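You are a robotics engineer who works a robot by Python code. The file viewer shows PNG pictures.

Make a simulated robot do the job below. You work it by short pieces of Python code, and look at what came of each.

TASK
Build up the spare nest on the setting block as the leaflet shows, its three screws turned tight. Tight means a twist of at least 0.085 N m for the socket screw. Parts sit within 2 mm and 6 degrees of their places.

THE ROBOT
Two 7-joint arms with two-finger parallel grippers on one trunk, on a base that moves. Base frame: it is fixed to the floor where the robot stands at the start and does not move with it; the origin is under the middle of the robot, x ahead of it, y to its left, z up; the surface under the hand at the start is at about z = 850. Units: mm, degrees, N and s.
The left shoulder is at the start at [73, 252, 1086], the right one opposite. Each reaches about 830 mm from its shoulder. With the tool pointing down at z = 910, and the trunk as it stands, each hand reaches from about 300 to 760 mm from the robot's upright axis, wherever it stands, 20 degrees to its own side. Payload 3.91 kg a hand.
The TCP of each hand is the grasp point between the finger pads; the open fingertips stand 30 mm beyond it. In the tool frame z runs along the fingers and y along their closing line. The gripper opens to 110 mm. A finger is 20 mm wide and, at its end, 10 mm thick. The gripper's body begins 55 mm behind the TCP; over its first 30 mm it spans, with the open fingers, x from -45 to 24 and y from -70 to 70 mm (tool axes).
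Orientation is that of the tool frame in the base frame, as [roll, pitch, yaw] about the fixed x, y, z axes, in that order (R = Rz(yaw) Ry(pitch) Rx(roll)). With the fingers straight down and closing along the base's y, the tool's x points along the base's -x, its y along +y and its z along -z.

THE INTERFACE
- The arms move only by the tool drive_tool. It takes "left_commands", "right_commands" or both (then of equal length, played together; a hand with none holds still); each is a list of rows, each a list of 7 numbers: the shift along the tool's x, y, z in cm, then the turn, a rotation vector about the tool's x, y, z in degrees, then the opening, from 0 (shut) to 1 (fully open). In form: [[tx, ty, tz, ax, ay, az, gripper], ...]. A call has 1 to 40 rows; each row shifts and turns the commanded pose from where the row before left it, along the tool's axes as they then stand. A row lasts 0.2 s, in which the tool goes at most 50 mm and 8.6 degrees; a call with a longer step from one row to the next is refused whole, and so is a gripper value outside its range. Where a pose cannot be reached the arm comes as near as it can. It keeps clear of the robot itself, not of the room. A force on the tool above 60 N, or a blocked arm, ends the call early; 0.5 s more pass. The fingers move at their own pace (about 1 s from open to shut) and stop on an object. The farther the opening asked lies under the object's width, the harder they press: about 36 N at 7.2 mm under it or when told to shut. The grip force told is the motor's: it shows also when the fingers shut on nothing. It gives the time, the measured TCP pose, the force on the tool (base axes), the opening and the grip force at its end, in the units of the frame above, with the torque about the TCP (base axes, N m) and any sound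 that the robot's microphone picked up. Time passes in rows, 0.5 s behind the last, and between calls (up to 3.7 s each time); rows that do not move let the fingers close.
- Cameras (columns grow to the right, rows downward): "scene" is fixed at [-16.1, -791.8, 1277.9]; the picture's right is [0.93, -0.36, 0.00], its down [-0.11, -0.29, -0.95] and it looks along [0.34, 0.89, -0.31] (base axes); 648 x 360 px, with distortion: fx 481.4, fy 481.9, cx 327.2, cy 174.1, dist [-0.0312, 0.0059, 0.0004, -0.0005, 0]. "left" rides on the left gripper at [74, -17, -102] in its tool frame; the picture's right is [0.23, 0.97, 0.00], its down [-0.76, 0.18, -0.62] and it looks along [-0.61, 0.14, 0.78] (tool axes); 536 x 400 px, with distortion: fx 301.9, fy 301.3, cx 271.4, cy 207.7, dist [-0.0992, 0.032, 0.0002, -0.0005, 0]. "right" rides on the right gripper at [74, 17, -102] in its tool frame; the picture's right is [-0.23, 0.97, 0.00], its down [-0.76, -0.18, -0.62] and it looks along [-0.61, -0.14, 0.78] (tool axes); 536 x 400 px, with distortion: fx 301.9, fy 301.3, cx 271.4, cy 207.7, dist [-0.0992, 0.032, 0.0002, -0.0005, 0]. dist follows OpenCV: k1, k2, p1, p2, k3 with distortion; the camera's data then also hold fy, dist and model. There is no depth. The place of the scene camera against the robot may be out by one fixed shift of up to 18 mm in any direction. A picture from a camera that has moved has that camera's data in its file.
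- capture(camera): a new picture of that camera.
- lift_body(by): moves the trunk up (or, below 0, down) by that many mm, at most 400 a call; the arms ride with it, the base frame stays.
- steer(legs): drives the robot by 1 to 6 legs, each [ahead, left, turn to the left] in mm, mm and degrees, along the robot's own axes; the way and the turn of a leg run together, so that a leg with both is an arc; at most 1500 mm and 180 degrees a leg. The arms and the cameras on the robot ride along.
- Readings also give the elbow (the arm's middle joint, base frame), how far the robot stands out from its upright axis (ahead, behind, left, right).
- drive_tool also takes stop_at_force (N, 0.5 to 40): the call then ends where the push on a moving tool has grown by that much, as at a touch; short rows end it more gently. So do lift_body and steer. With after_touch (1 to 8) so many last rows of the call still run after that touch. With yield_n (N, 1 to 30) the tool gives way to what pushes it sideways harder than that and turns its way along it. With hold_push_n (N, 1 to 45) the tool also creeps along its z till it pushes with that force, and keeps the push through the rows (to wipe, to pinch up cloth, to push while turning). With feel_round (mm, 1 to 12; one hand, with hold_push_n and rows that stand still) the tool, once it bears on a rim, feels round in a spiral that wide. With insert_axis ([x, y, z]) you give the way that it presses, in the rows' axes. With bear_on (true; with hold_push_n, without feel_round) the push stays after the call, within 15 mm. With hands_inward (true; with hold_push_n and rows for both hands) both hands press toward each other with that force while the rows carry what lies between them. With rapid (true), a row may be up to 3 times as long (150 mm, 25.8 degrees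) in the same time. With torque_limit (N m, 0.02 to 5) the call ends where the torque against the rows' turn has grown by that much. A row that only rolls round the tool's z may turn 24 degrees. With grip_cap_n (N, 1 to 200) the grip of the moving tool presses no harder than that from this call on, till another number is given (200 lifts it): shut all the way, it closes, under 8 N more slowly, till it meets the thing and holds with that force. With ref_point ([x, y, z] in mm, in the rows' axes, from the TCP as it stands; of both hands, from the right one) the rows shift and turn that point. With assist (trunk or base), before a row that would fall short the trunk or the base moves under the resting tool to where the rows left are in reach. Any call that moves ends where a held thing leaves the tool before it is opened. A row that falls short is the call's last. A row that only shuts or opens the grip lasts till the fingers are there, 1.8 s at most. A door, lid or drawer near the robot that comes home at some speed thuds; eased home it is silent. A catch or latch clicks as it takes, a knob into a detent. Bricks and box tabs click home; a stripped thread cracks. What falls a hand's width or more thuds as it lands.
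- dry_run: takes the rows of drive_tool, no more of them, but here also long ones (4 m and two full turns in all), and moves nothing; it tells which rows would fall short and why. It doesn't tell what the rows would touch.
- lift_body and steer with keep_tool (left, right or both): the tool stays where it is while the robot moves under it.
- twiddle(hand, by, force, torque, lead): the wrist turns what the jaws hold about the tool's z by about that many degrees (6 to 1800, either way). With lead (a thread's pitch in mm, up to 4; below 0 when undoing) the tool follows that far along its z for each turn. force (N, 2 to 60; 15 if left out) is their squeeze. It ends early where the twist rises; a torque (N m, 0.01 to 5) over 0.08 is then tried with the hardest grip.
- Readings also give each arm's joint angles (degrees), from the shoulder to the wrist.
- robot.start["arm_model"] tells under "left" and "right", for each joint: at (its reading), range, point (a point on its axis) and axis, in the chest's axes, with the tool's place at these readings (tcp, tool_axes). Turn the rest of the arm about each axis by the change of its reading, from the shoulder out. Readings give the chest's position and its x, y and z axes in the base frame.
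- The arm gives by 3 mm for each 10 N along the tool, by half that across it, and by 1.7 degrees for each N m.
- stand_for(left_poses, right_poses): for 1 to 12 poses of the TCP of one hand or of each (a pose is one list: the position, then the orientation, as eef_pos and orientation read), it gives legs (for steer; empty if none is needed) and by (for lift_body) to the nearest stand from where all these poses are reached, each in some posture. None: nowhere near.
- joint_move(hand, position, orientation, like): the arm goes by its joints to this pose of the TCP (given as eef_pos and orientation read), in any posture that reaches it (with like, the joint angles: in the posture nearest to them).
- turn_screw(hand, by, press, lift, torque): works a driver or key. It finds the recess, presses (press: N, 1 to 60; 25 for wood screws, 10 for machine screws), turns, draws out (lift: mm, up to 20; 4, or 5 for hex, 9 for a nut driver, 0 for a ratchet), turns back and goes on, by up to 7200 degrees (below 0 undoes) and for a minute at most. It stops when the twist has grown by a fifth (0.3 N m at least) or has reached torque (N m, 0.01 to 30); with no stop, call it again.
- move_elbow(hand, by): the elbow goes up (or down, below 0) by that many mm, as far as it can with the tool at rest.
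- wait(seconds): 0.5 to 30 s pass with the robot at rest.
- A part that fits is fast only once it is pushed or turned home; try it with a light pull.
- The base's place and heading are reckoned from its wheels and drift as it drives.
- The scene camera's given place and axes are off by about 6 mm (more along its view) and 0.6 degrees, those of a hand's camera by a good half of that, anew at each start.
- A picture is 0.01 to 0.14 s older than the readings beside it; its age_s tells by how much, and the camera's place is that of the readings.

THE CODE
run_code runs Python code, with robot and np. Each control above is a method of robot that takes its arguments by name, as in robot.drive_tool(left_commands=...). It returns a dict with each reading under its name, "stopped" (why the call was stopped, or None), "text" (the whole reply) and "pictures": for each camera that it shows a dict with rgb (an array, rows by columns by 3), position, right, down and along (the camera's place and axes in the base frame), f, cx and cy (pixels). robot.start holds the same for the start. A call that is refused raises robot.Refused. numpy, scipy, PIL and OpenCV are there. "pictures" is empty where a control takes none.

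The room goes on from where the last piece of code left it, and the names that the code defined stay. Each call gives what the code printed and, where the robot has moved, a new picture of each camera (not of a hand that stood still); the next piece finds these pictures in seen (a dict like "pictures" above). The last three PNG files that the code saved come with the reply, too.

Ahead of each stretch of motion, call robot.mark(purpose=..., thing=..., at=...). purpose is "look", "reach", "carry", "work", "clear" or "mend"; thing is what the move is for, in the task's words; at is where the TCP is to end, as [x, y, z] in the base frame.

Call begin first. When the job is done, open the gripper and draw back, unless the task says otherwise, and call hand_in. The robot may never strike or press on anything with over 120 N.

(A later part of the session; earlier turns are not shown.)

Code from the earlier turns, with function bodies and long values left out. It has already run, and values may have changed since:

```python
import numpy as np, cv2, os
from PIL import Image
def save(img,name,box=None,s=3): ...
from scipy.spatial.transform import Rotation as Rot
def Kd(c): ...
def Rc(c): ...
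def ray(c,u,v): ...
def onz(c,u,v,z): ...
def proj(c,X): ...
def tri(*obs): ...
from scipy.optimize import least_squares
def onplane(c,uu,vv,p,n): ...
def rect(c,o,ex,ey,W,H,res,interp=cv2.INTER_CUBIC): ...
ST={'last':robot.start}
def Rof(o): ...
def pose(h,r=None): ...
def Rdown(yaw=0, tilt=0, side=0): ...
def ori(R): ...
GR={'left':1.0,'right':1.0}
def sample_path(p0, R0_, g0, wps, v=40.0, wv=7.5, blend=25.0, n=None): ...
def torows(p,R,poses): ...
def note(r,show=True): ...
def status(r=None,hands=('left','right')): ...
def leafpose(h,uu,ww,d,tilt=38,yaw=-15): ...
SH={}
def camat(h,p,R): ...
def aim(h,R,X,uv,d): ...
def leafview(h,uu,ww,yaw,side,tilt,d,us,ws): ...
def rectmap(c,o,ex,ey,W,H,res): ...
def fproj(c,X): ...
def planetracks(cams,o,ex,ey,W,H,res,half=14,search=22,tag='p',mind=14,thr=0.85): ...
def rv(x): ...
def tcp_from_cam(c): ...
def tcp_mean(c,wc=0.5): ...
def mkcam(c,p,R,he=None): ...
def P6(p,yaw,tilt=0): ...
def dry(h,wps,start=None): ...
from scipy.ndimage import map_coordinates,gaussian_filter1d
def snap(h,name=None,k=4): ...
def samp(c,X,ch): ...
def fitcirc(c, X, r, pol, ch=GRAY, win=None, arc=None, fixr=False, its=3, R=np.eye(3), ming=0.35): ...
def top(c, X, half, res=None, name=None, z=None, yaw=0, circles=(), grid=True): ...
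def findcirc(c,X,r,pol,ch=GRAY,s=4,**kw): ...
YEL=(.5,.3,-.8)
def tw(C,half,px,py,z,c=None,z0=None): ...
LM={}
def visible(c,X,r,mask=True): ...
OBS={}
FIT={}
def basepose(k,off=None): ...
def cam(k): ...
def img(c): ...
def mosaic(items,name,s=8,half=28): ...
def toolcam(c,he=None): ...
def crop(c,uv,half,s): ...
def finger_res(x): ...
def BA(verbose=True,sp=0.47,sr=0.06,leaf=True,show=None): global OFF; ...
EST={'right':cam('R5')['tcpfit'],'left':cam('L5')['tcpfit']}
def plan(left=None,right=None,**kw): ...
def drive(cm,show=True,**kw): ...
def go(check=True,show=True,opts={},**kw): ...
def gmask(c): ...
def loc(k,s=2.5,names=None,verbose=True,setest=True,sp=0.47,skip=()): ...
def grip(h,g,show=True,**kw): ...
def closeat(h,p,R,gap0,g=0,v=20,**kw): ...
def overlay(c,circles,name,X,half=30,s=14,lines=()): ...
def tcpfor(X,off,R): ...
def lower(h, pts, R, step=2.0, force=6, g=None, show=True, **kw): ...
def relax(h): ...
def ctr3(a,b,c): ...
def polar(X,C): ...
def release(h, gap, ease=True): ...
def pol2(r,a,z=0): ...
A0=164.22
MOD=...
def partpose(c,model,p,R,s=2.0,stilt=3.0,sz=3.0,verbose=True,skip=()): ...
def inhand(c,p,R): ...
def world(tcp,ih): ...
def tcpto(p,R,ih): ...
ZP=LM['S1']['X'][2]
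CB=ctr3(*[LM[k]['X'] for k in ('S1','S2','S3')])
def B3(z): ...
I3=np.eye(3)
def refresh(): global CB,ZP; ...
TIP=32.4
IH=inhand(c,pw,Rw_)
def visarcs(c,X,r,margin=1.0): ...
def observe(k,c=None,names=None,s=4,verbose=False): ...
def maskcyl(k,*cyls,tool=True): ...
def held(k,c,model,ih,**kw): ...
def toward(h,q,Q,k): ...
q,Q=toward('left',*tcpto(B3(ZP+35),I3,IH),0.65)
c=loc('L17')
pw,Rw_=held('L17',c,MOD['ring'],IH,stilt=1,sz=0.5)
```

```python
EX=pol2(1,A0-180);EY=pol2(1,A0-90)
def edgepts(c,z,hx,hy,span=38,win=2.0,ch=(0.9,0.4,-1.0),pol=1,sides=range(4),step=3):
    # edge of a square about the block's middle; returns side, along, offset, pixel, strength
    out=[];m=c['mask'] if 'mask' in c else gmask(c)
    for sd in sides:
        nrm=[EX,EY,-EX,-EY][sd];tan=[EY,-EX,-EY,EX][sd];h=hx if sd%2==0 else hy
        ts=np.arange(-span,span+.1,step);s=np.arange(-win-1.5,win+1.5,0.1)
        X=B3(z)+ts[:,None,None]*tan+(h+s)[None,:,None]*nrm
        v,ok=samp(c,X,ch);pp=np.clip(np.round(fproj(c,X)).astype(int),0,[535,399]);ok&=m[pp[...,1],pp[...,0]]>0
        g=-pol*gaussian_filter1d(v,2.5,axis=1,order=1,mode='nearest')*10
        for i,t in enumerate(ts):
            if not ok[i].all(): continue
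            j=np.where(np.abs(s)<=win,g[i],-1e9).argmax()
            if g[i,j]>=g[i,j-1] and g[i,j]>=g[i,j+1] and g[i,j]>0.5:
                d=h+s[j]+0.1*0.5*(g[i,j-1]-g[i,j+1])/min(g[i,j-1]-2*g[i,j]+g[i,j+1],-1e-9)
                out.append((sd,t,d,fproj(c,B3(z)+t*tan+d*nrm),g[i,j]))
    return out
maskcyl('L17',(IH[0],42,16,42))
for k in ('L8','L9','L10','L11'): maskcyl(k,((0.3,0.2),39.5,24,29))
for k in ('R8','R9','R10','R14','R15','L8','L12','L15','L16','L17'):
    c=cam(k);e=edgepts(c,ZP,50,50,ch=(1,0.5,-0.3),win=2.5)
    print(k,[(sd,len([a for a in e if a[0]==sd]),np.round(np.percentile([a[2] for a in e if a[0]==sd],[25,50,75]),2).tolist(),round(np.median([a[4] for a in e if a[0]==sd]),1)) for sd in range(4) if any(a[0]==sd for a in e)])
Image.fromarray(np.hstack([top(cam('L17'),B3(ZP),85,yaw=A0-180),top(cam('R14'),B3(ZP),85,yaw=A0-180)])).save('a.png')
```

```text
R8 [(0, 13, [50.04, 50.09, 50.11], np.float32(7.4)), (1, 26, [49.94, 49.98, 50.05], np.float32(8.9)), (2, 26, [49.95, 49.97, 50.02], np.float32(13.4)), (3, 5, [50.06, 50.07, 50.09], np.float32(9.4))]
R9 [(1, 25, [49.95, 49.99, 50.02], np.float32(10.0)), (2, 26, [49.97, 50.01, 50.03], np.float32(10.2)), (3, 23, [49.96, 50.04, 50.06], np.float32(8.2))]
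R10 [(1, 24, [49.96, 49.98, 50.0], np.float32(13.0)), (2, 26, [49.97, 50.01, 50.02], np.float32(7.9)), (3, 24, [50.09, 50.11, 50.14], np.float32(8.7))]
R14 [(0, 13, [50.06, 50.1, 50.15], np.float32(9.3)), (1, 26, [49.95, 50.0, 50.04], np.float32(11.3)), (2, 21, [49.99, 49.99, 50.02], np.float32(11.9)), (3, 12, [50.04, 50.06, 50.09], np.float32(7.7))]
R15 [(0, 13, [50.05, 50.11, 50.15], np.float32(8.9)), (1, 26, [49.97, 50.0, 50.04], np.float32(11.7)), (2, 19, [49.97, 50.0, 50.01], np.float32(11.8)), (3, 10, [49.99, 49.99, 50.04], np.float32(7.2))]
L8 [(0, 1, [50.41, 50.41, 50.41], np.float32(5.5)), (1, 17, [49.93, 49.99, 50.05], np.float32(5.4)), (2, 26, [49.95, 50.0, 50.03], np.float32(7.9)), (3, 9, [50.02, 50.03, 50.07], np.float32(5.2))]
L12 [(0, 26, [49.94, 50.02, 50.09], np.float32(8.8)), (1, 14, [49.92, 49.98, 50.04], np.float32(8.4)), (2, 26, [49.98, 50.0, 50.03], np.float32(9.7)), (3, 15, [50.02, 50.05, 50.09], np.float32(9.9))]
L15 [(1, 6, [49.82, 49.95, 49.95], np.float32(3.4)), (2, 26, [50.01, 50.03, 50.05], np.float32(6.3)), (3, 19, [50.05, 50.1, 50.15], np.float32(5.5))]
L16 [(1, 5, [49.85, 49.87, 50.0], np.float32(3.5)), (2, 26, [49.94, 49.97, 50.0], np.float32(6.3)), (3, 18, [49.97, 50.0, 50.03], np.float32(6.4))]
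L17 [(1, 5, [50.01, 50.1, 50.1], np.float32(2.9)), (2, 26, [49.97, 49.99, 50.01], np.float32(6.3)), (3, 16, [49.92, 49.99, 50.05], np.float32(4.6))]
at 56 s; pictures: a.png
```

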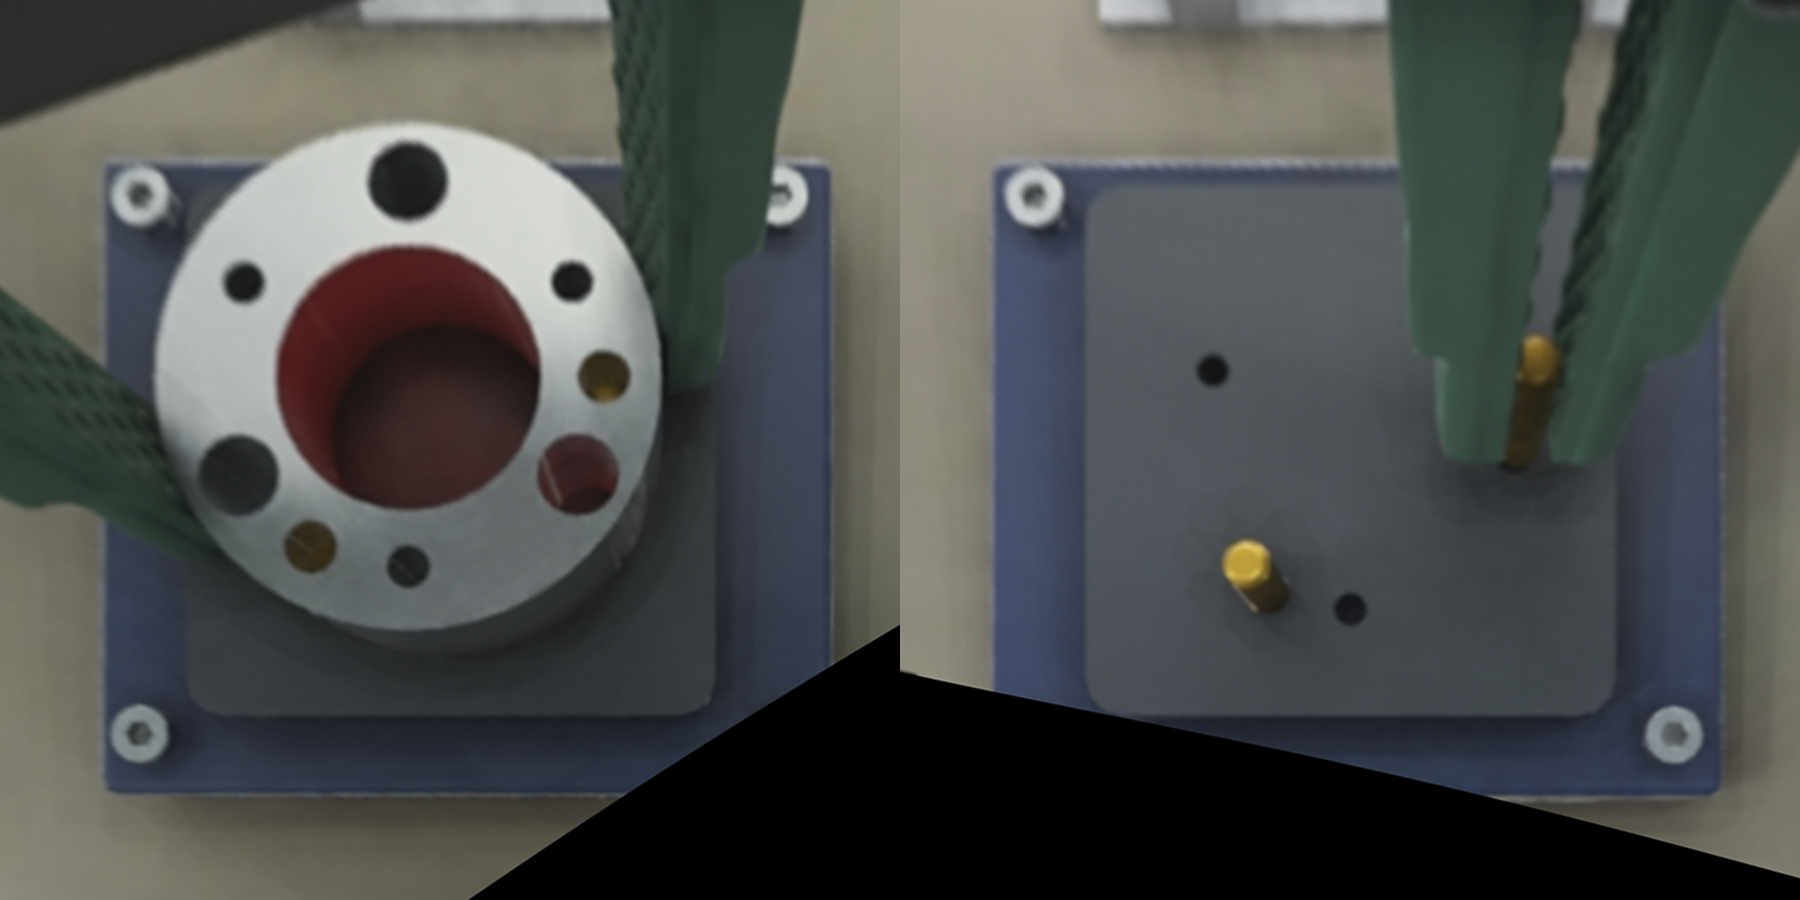

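```python
def loc(k,s=2.5,names=None,verbose=True,setest=True,sp=0.55,skip=(),edges=True):
    c0=SH[k];c0['mask']=gmask(c0);h=c0['hand']
    names=[a for a in (names or LM) if a not in skip];p,R=basepose(k);ne=0
    for it in range(2):
        ob=observe(k,s=s if it==0 else 0,names=names);cc=cam(k);E=[]
        if edges and np.linalg.norm(p[:2]-CB)<130 and (it or not ob):
            E=[e for e in edgepts(cc,ZP,50,50,ch=(1,0.5,-0.3),win=1.5) if e[4]>2]
        if not ob and not E: break
        X=np.array([LM[o[1]]['X'] for o in ob]).reshape(-1,3);uv=np.array([o[2:4] for o in ob]).reshape(-1,2)
        sg=np.array([o[4]*0.75 if LM[o[1]].get('n',0)>1 else 1.5 for o in ob])[:,None]
        if E:
            K,dd=Kd(c0);un=cv2.undistortPointsIter(np.array([e[3] for e in E])[:,None],K,dd,None,None,(3,50,1e-9))[:,0];un=np.c_[un,np.ones(len(E))]
            Nn=np.array([[EX,EY,-EX,-EY][e[0]] for e in E])
        def f(d,rob=True):
            c=mkcam(c0,p+d[:3],R@rv(d[3:]));e=(fproj(c,X)-uv)/sg;nn=np.linalg.norm(e,axis=1,keepdims=True)+1e-9
            out=[(e*np.sqrt(np.log1p((nn/2)**2))*2/nn).ravel() if rob else e.ravel()/3,d[:3]/sp,d[3:]/0.06]
            if E:
                r=un@Rc(c).T;Q=c['position']+r*((ZP-c['position'][2])/r[:,2])[:,None];e=(((Q-B3(ZP))*Nn).sum(1)-50.02)/0.2
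                out.append(np.sign(e)*np.sqrt(np.log1p(e*e)) if rob else e/3)
            return np.concatenate(out)
        o=least_squares(f,least_squares(f,FIT.get(k,np.zeros(6)),loss='soft_l1',args=(False,)).x);FIT[k]=o.x;ne=len(E)
    OBS[k]=ob;c=cam(k)
    if verbose and ob:
        e=np.linalg.norm(fproj(c,X)-uv,axis=1);print(k,'lm',{a[1]:round(float(b),2) for a,b in zip(ob,e)},'edge pts',ne)
    if verbose: print('  tcp',c['tcpfit'][0],'vs expected',c['tcpfit'][0]-EST[h][0],'rot',np.degrees(Rot.from_matrix(c['tcpfit'][1]@EST[h][1].T).as_rotvec()),'vs readings',FIT.get(k,np.zeros(6))[:3])
    if setest: EST[h]=c['tcpfit']
    return c
def nudge(h,d,g=None,**kw):
    R=EST[h][1];t=R.T@np.array(d,float)/10
    return drive({h+'_commands':[[*map(float,t),0,0,0,GR[h] if g is None else g]]},**kw)
nudge('left',[-0.8,0.3,0.5])
snap('left','L18');maskcyl('L18',(IH[0],42,16,42));c=loc('L18')
pw,Rw_=held('L18',c,MOD['ring'],IH,stilt=1,sz=0.5)
```

```text
t 56.8 stopped: None
  left [525.7, 58.6, 916.6] [179.8, 0.0, -176.2] F [1.5, -0.8, -0.8] T [0.01, -0.05, -0.02] gap 79.7 gf 35.5
L18 lm {'tL_nr': 0.1, 'b_nl': 0.14, 'b_fl': 0.1} edge pts 44
  tcp [525.87  58.25 916.05] vs expected [ 0.02 -0.03 -0.53] rot [ 0.03 -0.09 -0.14] vs readings [-0.11 -0.28 -0.86]
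  part [525.43  58.53 899.95] rot [-0.08 -0.01 -0.04] res {0: 0.03, 1: 0.04, 2: 0.04, 3: 0.04, 4: 0.03, 5: 0.01, 6: 0.02, 8: 0.02}
  off centre [0.03 0.03] top over plate 22.86 in hand [ 0.42  0.27 16.1 ]
at 57 s; pictures: scene
```

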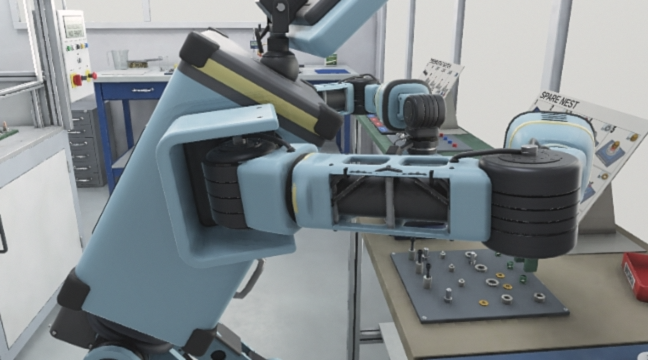

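```python
robot.mark(purpose='clear',thing='grey ring body',at=list(EST['left'][0]+[0,0,40]))
grip('left',0.87)
snap('left','L19');maskcyl('L19',(IH[0],42,16,42));c=loc('L19')
pw,Rw_=held('L19',c,MOD['ring'],IH,stilt=1,sz=0.5)
l5,l6,l13,l0=cam('L5'),cam('L6'),cam('L13'),cam('L0')
X,e=tri((l5,993/3,577/3),(l13,504,194));print(X,e)
ob=[]
for cc in (l5,l13):
    f=findcirc(cc,X,15.5,0,YEL,s=2);print(f['X'],f['r'],f['inl']);ob.append((cc,*f['uv']))
PB,e=tri(*ob);print(PB,e)
ims=[overlay(cc,[(PB,15.5),((PB[0],PB[1],855),20.5,(0,255,255)),((PB[0],PB[1],872),20.5,(0,255,0))],None,PB-[0,0,14],half=48,s=6) for cc in (l5,l13,l6)]
Image.fromarray(np.hstack(ims)).save('a.png')
```

```text
t 58.2 stopped: None
  left [525.8, 58.6, 916.7] [179.8, -0.1, -176.2] F [0.6, -0.9, -0.3] T [0.02, -0.02, -0.02] gap 95.7 gf 0.1
L19 lm {'tL_nr': 0.12, 'b_nl': 0.17, 'b_fl': 0.13} edge pts 45
  tcp [525.95  58.21 916.19] vs expected [ 0.08 -0.05  0.14] rot [-0.01  0.06 -0.01] vs readings [-0.14 -0.3  -0.84]
  part [525.36  58.55 900.11] rot [-0.05 -0.05 -0.04] res {0: 0.04, 1: 0.02, 2: 0.05, 3: 0.03, 4: 0.07, 5: 0.01, 6: 0.06, 7: 0.0, 8: 0.01}
  off centre [-0.04  0.05] top over plate 23.02 in hand [ 0.56  0.34 16.08]
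[692.14 331.03 881.41] [0.7, 0.7]
[692.26 330.95 881.41] 15.48156425723324 0.8026315789473685
[692.33 330.7  881.41] 15.808919933684296 0.7692307692307693
[691.9  330.77 881.84] [0.09, 0.09]
at 58 s; pictures: scene, left, a.png
```

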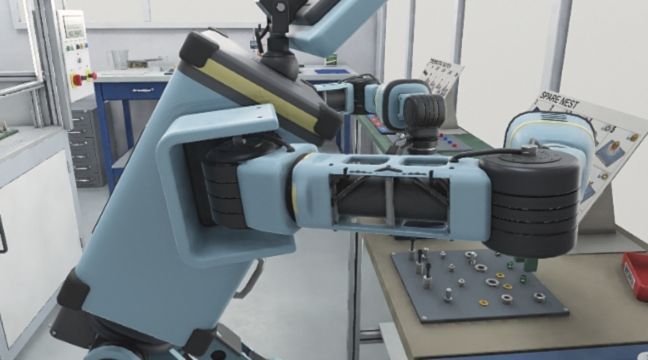

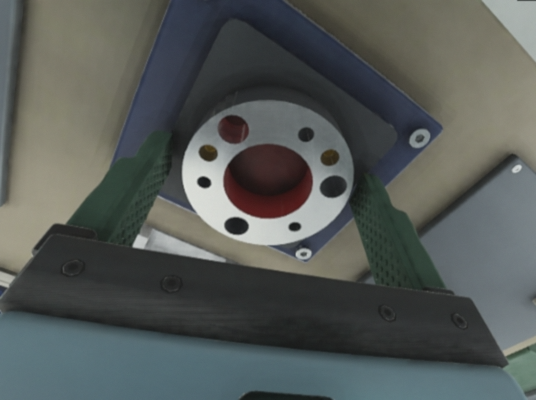

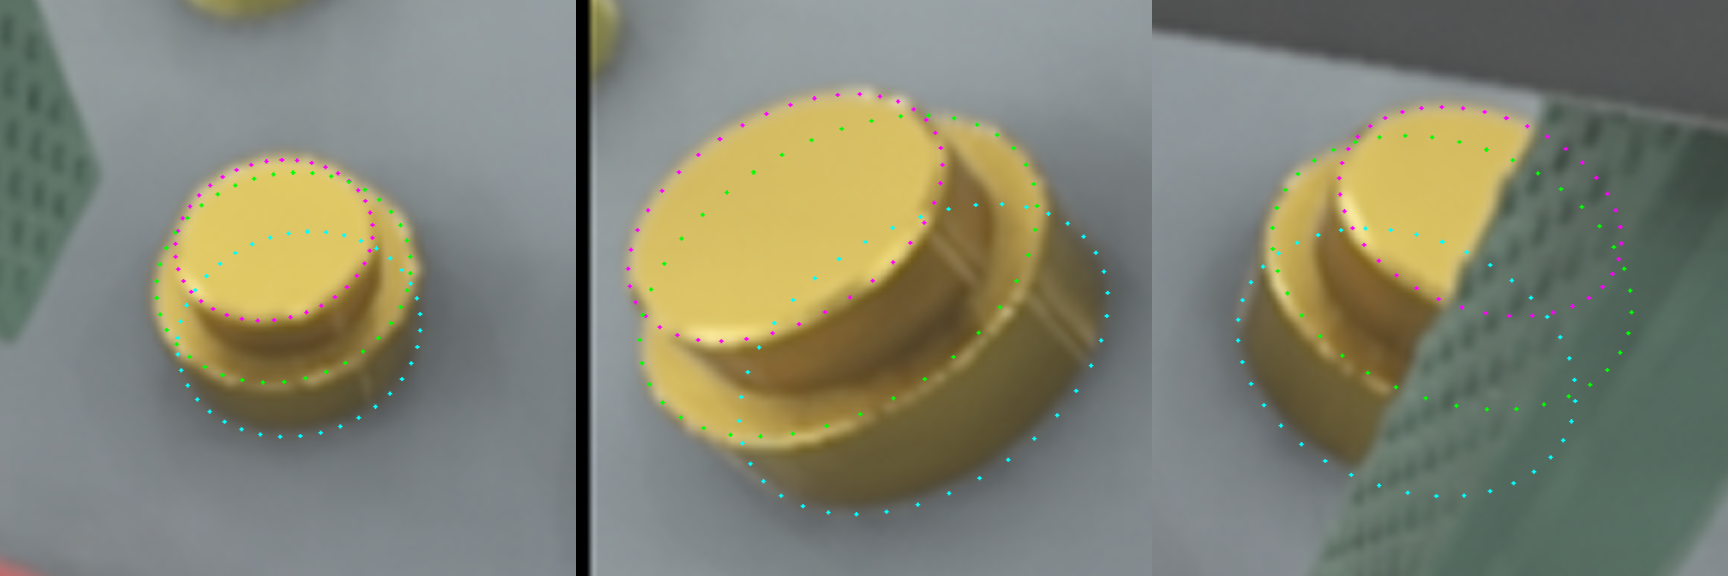

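```python
RINGP=(pw,Rw_)
p,R=EST['left'];YP=0
robot.mark(purpose='reach',thing='brass piston',at=[PB[0],PB[1],PB[2]+24])
go(left=[(p+[0,0,35],None,None),(p+[20,40,48],None,None),(PB+[-15,-25,72],Rdown(YP),50/110),(PB+[0,0,46],Rdown(YP),48/110)],blend=15)
snap('left','L20');c=loc('L20')
ob=[]
for cc in (c,cam('L5'),cam('L13')):
    f=findcirc(cc,PB,15.5,0,YEL,s=1);print(f['X'],f['r'],f['inl']);ob.append((cc,*f['uv']))
PB,e=tri(*ob);print(PB,e)
a=overlay(c,[(PB,15.5),((PB[0],PB[1],855.5),20.5,(0,255,255)),((PB[0],PB[1],871),20.5,(0,255,0))],None,PB-[0,0,14],half=55,s=7)
b=overlay(c,[],None,(780,340,865),half=55,s=7);Image.fromarray(np.hstack([a,b])).save('a.png')
```

```text
t 61.0 stopped: None
  left [690.7, 332.5, 927.6] [-179.9, -0.2, -180.0] F [-0.6, -0.2, 0.0] T [0.01, 0.03, 0.02] gap 48.7 gf 0.1
L20 lm {'blue_o': 0.22, 'blue_p1': 0.23, 'blue_p2': 0.24, 'blue_p3': 0.12, 'blue_s1': 0.09, 'blue_s3': 0.1} edge pts 0
  tcp [690.78 332.31 927.89] vs expected [-1.12  1.54  0.05] rot [-0.09  0.14 -0.04] vs readings [0.15 0.5  0.59]
[692.36 331.4  881.84] 15.364538759980839 0.5
[691.96 330.86 881.84] 15.453023866008918 0.8026315789473685
[691.82 330.68 881.84] 15.754940908986528 0.7653061224489796
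[692.5  331.04 881.29] [0.42, 0.13, 0.35]
at 61 s; pictures: scene, left, a.png
```

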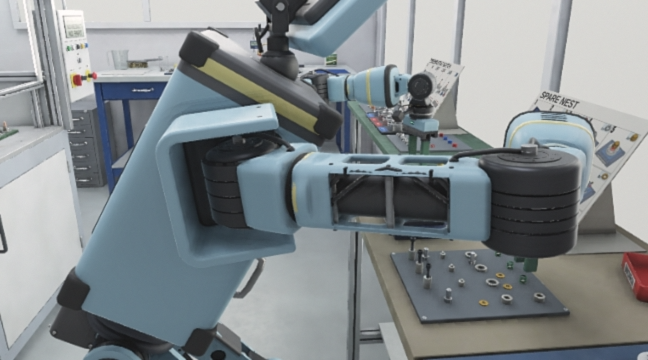

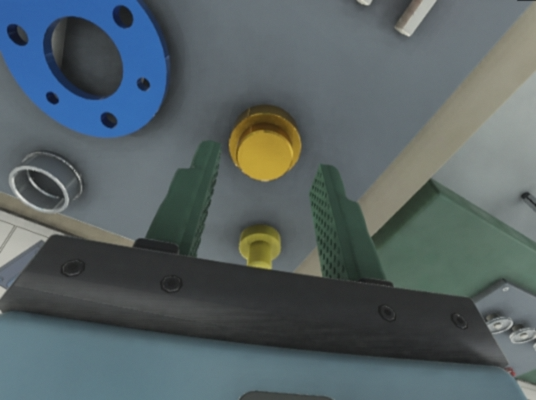

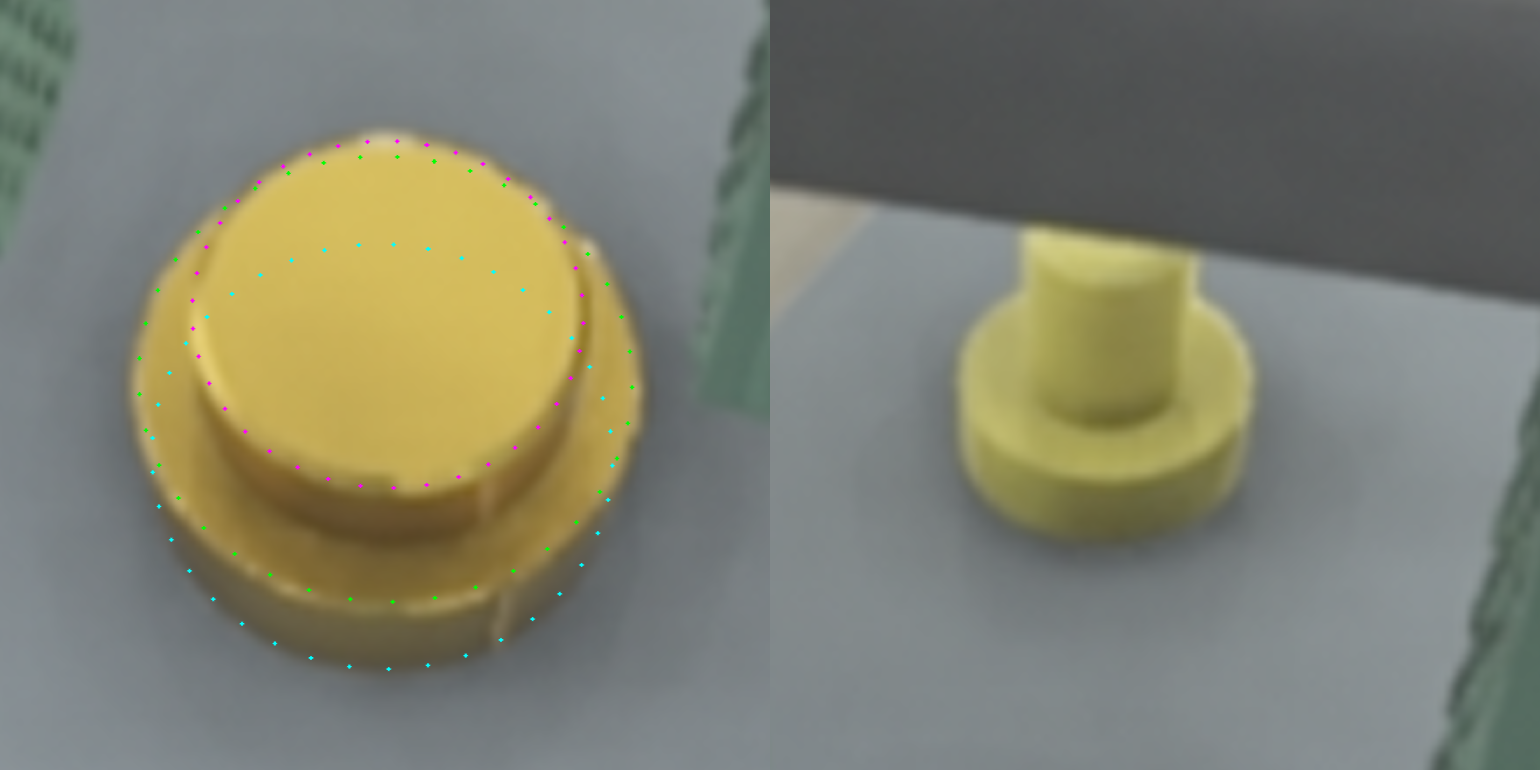

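```python
from shapely.geometry import MultiPoint if False else None
```

```text
Traceback (most recent call last):
  File "code56", line 2
    from shapely.geometry import MultiPoint if False else None
                                            ^^
SyntaxError: invalid syntax
at 61 s; pictures: none, as the robot has not moved
```

```python
def silh(c,P,R,segs,N=120):
    # outline of stacked frusta; segs: list of [(r,z),(r,z),...] convex pieces. returns local points on the outline with image normals
    th=np.linspace(0,2*np.pi,N,endpoint=False);hulls=[];pts=[]
    for sg in segs:
        Lc=np.concatenate([np.stack([r*np.cos(th),r*np.sin(th),z+0*th],1) for r,z in sg]);uv=fproj(c,P+Lc@R.T)
        hi=cv2.convexHull((uv*100).astype(np.float32),returnPoints=False)[:,0];hulls.append(uv[hi].astype(np.float32));ce=uv[hi].mean(0);lst=[]
        for a,b in zip(hi,np.roll(hi,-1)):
            d=uv[b]-uv[a];L=np.linalg.norm(d)
            if L<1e-3: continue
            nn=np.array([d[1],-d[0]])/L;nn*=np.sign(nn@(uv[a]-ce))
            for t in (np.arange(max(1,int(L/1.0)))+.5)/max(1,int(L/1.0)): lst.append((Lc[a]*(1-t)+Lc[b]*t,uv[a]*(1-t)+uv[b]*t,nn,min(L,1.0)))
        pts.append(lst)
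    out=[]
    for i,lst in enumerate(pts):
        for X,uv,nn,wt in lst:
            if all(cv2.pointPolygonTest(hulls[j],(float(uv[0]),float(uv[1])),True)<-1.0 for j in range(len(segs)) if j!=i): out.append((X,uv,nn,wt))
    return [np.array(a) for a in zip(*out)]
def chan(c,ch):
    if callable(ch): return ch(c)
    return img(c)@np.array(ch,np.float32)
def edgesnap(c,uv,nn,ch,pol,win,usemask=True,ming=0.25):
    I=chan(c,ch);s=np.arange(-win-2,win+2,0.2);p=uv[:,None]+nn[:,None]*s[None,:,None]
    v=map_coordinates(I,[p[...,1],p[...,0]],order=3,mode='nearest');g=-gaussian_filter1d(v,2,axis=1,order=1,mode='nearest')*5
    g=g*pol if pol else np.abs(g)
    j=np.clip(np.where(np.abs(s)<=win,g,-1e9).argmax(1),1,len(s)-2);i=np.arange(len(uv));a,b,d=g[i,j-1],g[i,j],g[i,j+1]
    ok=(b>=a)&(b>=d)&(uv[:,0]>4)&(uv[:,0]<531)&(uv[:,1]>4)&(uv[:,1]<395)
    if usemask:
        m=gmask({a_:b_ for a_,b_ in c.items() if a_!='mask'});q=np.clip(np.round(uv+nn*1.0).astype(int),0,[535,399]);ok&=m[q[:,1],q[:,0]]>0
    if ok.any(): ok&=b>ming*np.percentile(b[ok],70)
    return uv+nn*(s[j]+0.2*np.clip(0.5*(a-d)/np.minimum(a-2*b+d,-1e-9),-1,1))[:,None],ok
def fitsolid(cs,P,R,segs,ch,pol=1,sz=0.3,stilt=0.01,win=3,sxy=3,usemask=True,verbose=True,sel=None):
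    if isinstance(cs,dict): cs=[cs]
    P0,R00=np.array(P,float),R;x=np.zeros(6)
    for it in range(4):
        P=P0+x[:3];R=rv([x[3],x[4],0])@R00;D=[]
        for c in cs:
            L,uv,nn,wt=silh(c,P,R,segs);e,ok=edgesnap(c,uv,nn,ch,pol,max(1.2,win*0.6**it),usemask)
            if sel is not None: ok&=sel(L)
            D.append((c,L[ok],e[ok],nn[ok],np.sqrt(wt[ok])))
        def f(x):
            Q=rv([x[3],x[4],0])@R00
            return np.concatenate([(((fproj(c,P0+x[:3]+L@Q.T)-e)*nn).sum(1)+x[5])*wt/0.3 for c,L,e,nn,wt in D]+[x/np.array([sxy,sxy,sz,stilt,stilt,0.15])*2])
        o=least_squares(f,x,loss='soft_l1');x=o.x
    P=P0+x[:3];R=rv([x[3],x[4],0])@R00
    if verbose: print('  solid',P,'tilt',x[3:5],'grow px %.2f'%x[5],'mad px %.2f'%(np.median(np.abs(o.fun[:-6]))*.3),'n',len(o.fun)-6)
    return P,R
def showsolid(c,P,R,segs,half=40,s=10,name=None):
    L,uv,nn,wt=silh(c,P,R,segs);ce=uv.mean(0);im=crop(c,ce,half,s)
    for a in ((uv-ce+half)*s)[::2]: cv2.circle(im,(int(a[0]*8),int(a[1]*8)),10,(255,0,255),-1,cv2.LINE_AA,3)
    im=np.ascontiguousarray(im[::-1,::-1])
    if name: Image.fromarray(im).save(name)
    return im
def ychroma(c):
    I=c['img'] if 'img' in c else c['rgb'].astype(np.float32);return (I[...,0]-I[...,2])/(I.sum(2)+20)*300
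PIS=[[(20.2,0),(21,0.8),(21,15.2),(20.2,16)],[(16,16),(16,26.2),(15.2,27)]]
vs=[cam('L20'),cam('L5'),cam('L13')]
for ch in (YEL,ychroma):
    PP,_=fitsolid(vs,[692.2,331,855],I3,PIS,ch,sz=2)
    for c in vs: fitsolid(c,PP,I3,PIS,ch,sz=0.01)
Image.fromarray(np.hstack([showsolid(c,PP,I3,PIS,45,6) for c in vs])).save('a.png')
```

```text
solid [692.02 330.7  855.45] tilt [-0. -0.] grow px -0.34 mad px 0.16 n 246
  solid [691.98 330.78 855.45] tilt [ 0. -0.] grow px -0.33 mad px 0.22 n 80
  solid [691.84 330.53 855.45] tilt [-0. -0.] grow px -0.15 mad px 0.12 n 78
  solid [692.31 330.6  855.45] tilt [ 0. -0.] grow px -0.58 mad px 0.11 n 90
  solid [692.99 330.73 855.03] tilt [0. 0.] grow px -0.08 mad px 0.29 n 388
  solid [692.92 330.83 855.03] tilt [ 0. -0.] grow px 0.08 mad px 0.23 n 111
  solid [693.26 331.05 855.03] tilt [ 0. -0.] grow px -0.03 mad px 0.15 n 114
  solid [692.95 330.64 855.03] tilt [ 0. -0.] grow px -0.25 mad px 0.20 n 157
at 61 s; pictures: a.png
```

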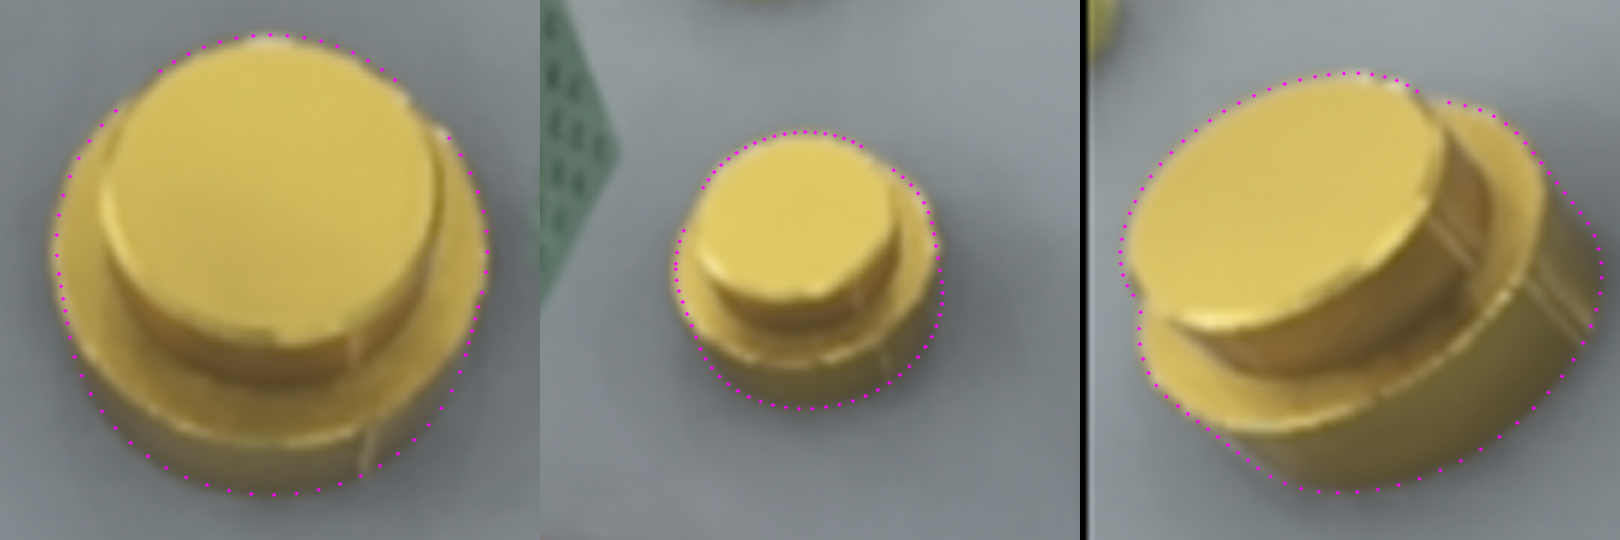

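```python
PP=np.array([692.4,330.8,855.0])
closeat('left',np.array([PP[0]+0.0,PP[1]-0.25,906.0]),Rdown(YP),42)
snap('left','L21');c=loc('L21');assert 29<ST['last']['left_finger_gap']<33
print('expected in hand',inhand(c,PP,I3)[0])
for ch in (YEL,ychroma): print(inhand(c,*fitsolid(c,PP,I3,PIS,ch,sz=0.01))[0])
f=fitcirc(c,PP+[0,0,26.5],15.5,1,YEL,arc=[(-50,50),(130,230)]);print(inhand(c,f['X'],I3)[0],f['r'],f['inl'])
IH=inhand(c,PP,I3);IH[0][1]=0.27
Rp=rv([0,0,-20])
p=EST['left'][0];q,Q=tcpto(B3(ZP+23+3),Rp,IH)
robot.mark(purpose='carry',thing='brass piston',at=list(q-[0,0,22]))
go(left=[(p+[0,0,35],None,None),(p+[-20,-30,66],None,None),(q+[10,15,22],Q,None),(q,Q,None)],blend=15)
snap('left','L22');maskcyl('L22',(IH[0],22,24,52));c=loc('L22')
pw,Rw_=world(c['tcpfit'],IH);print(pw[:2]-CB,pw[2]-ZP)
for ch in (YEL,ychroma): print(inhand(c,*fitsolid(c,pw,Rw_,PIS,ch,sz=0.01))[0])
f=fitcirc(c,pw+Rw_@[0,0,26.5],15.5,1,YEL,arc=[(-70,30),(110,210)]);print(inhand(c,f['X'],I3)[0],f['r'],f['inl'])
a=showsolid(c,pw,Rw_,PIS,55,7);b=overlay(c,[(B3(ZP+23),21.15,(0,255,255))],None,pw+[0,0,12],55,7);Image.fromarray(np.hstack([a,b])).save('a.png')
```

```text
t 62.6 stopped: None
  left [693.3, 329.8, 905.0] [-179.9, -0.1, -180.0] F [-0.5, -0.2, -0.2] T [0.01, 0.02, -0.02] gap 30.7 gf 36.5
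L21 lm {'blue_o': 0.19, 'blue_p1': 0.21, 'blue_p3': 0.08, 'blue_s1': 0.05, 'blue_s3': 0.04} edge pts 0
  tcp [692.77 329.55 905.52] vs expected [ 0.37 -1.   -0.48] rot [-0.05  0.03 -0.01] vs readings [ 0.2  -0.14  0.49]
expected in hand [ 0.35  1.29 50.52]
  solid [691.94 329.8  855.  ] tilt [-0. -0.] grow px -0.06 mad px 0.17 n 44
[ 0.81  0.29 50.52]
  solid [692.84 329.89 855.  ] tilt [ 0. -0.] grow px -0.08 mad px 0.08 n 113
[-0.09  0.39 50.52]
[ 0.69  0.33 24.02] 15.621556090834368 0.9363636363636364
t 65.3 stopped: None
  left [524.4, 58.1, 951.4] [179.9, 0.3, 160.1] F [1.2, 0.3, -2.4] T [0.0, -0.02, 0.02] gap 30.7 gf 35.6
L22 lm {'tL_fl': 0.58, 'blue_o': 0.1, 'blue_p1': 0.11, 'blue_p2': 0.15, 'blue_p3': 0.04, 'blue_s1': 0.09, 'blue_s2': 0.25, 'blue_s3': 0.25, 'h3': 0.17, 'peg3': 0.2, 'tL_nr': 0.19, 'b_nr': 0.04, 'b_nl': 0.18, 'b_fr': 0.07} edge pts 66
  tcp [525.62  57.93 950.99] vs expected [-0.05 -0.24 -2.61] rot [ 0.17 -0.3   0.12] vs readings [ 0.49 -0.41  0.31]
[ 0.21 -0.09] 23.388731420445424
  solid [525.77  58.81 900.48] tilt [-0. -0.] grow px -0.61 mad px 0.16 n 45
[ 0.33  0.7  50.52]
  solid [525.23  58.63 900.48] tilt [0. 0.] grow px -0.01 mad px 0.08 n 108
[ 0.78  0.34 50.52]
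[ 0.57  0.65 24.02] 15.601942107110121 0.6
at 65 s; pictures: scene, left, a.png
```

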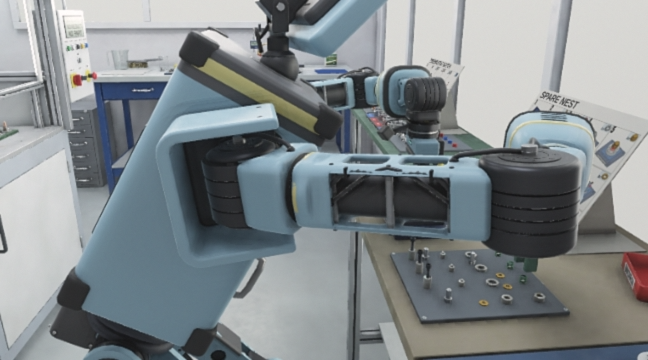

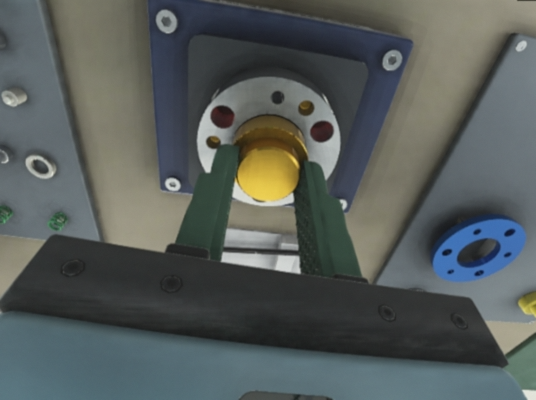

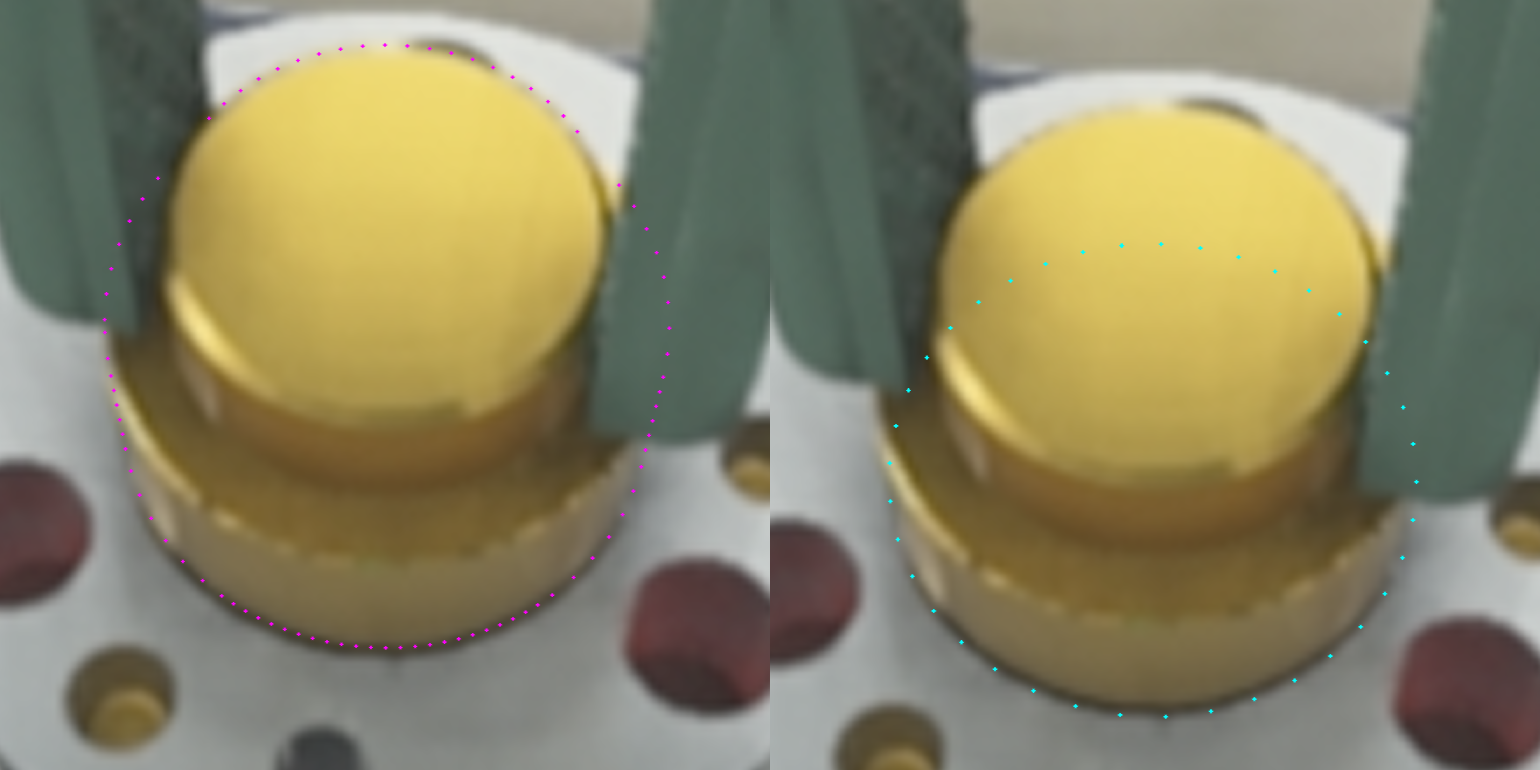

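```python
p,R=EST['left']
lower('left',[[p[0],p[1],ZP+23+TIP+0.2]],R,step=2,force=5)
snap('left','L23');maskcyl('L23',(IH[0],22,24,45));c=loc('L23')
pw,Rw_=world(c['tcpfit'],IH);print(pw[:2]-CB,pw[2]-ZP)
mosaic([(c,B3(ZP+25))],'a.png',6,80)
```

```text
t 67.6 stopped: None
  left [526.6, 57.8, 934.7] [179.9, 0.2, 160.1] F [0.1, -0.1, -2.6] T [0.0, -0.03, 0.03] gap 30.7 gf 35.6
L23 lm {'blue_o': 0.31, 'blue_p1': 0.08, 'blue_p2': 0.15, 'blue_p3': 0.17, 'blue_s2': 0.14, 'blue_s3': 0.34, 'h3': 0.11, 'b_nr': 0.06, 'b_nl': 0.17, 'b_fr': 0.1} edge pts 66
  tcp [526.18  57.99 933.69] vs expected [0.55 0.06 1.  ] rot [-0.01  0.06  0.01] vs readings [-0.25  0.41 -0.24]
[ 0.72 -0.04] 6.085264685980405
at 68 s; pictures: scene, left, a.png
```

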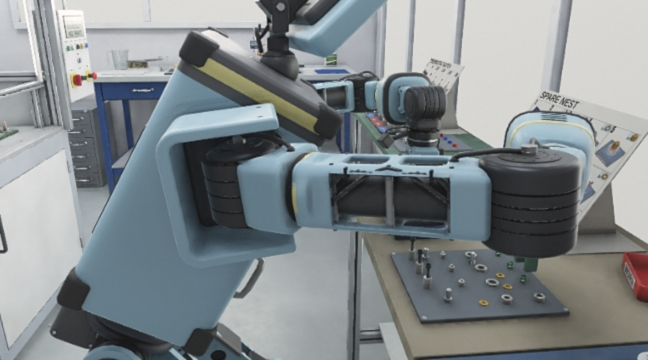

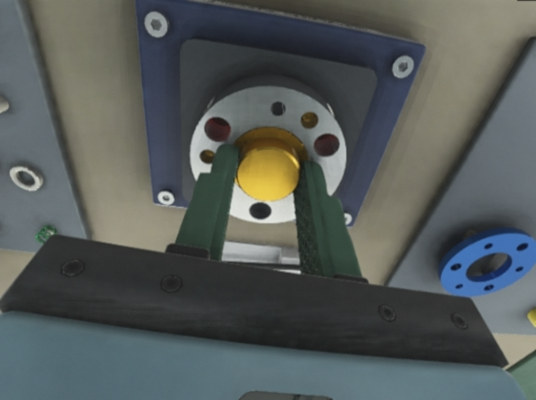

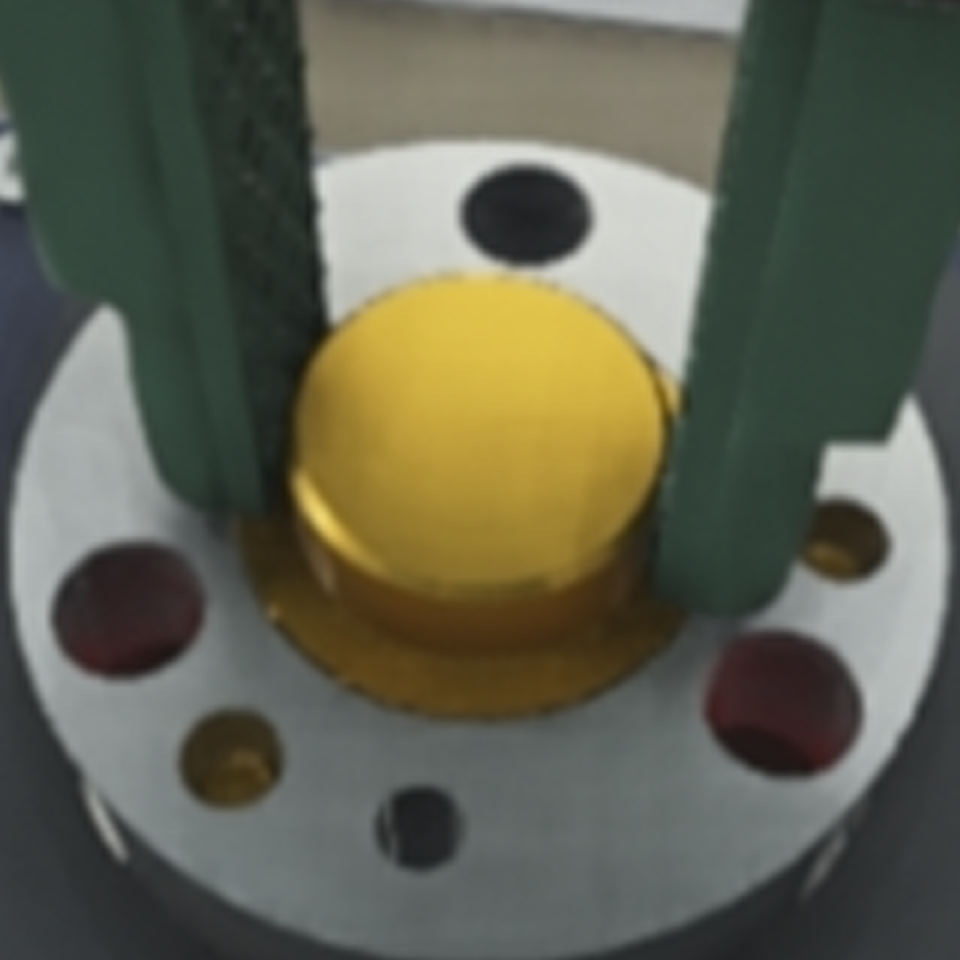

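```python
p,R=EST['left'];d=np.array([-0.4,0,-1.2])
drive({'left_commands':torows(p,R,[(p+d,R,0),(p+d,R,0),(p+d,R,44/110)])})
snap('left','L24');maskcyl('L24',(IH[0],22,24,45));c=loc('L24')
def ringpose(k,c,skip=(),z=23,model='ring',p0=None):
    d=dict(c);d['mask']=gmask({a:b for a,b in SH[k].items() if a!='mask'})
    pw,Rw_=partpose(d,MOD[model],B3(ZP+z) if p0 is None else p0,I3,stilt=0.3,sz=0.5,s=1.2,skip=skip);print('  ',model,'off centre',pw[:2]-CB,'top over plate %.2f'%(pw[2]-ZP));return pw,Rw_
RINGP=ringpose('L24',c,skip=(8,))
for z in (29,29.5,30,30.5):
    f=fitcirc(c,B3(ZP+z),15.5,1,YEL);print(z,f['X'][:2]-CB,f['r'],f['inl'])
mosaic([(c,B3(ZP+25))],'a.png',6,80)
```

```text
t 68.5 stopped: None
  left [525.9, 57.5, 933.9] [179.9, 0.3, 160.1] F [-0.8, -0.4, 0.4] T [0.0, 0.01, -0.01] gap 43.6 gf 0.1
L24 lm {'blue_o': 0.33, 'blue_p1': 0.13, 'blue_p2': 0.15, 'blue_p3': 0.05, 'blue_s2': 0.2, 'blue_s3': 0.33, 'h3': 0.09, 'b_nr': 0.03, 'b_nl': 0.16} edge pts 63
  tcp [525.48  58.2  932.98] vs expected [-0.29  0.21  0.49] rot [-0.06 -0.07  0.01] vs readings [-0.36  0.47 -0.39]
  part [525.34  58.61 900.18] rot [-0.1  -0.06 -0.03] res {0: 0.03, 3: 0.04, 6: 0.02, 7: 0.03}
   ring off centre [-0.05  0.1 ] top over plate 23.09
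29 [0.52 0.12] 14.902877927267621 0.715
29.5 [0.21 0.16] 14.844945986153432 0.715
30 [-0.1   0.21] 14.787001495175167 0.715
30.5 [-0.41  0.25] 14.729069537745499 0.715
at 69 s; pictures: scene, left, a.png
```

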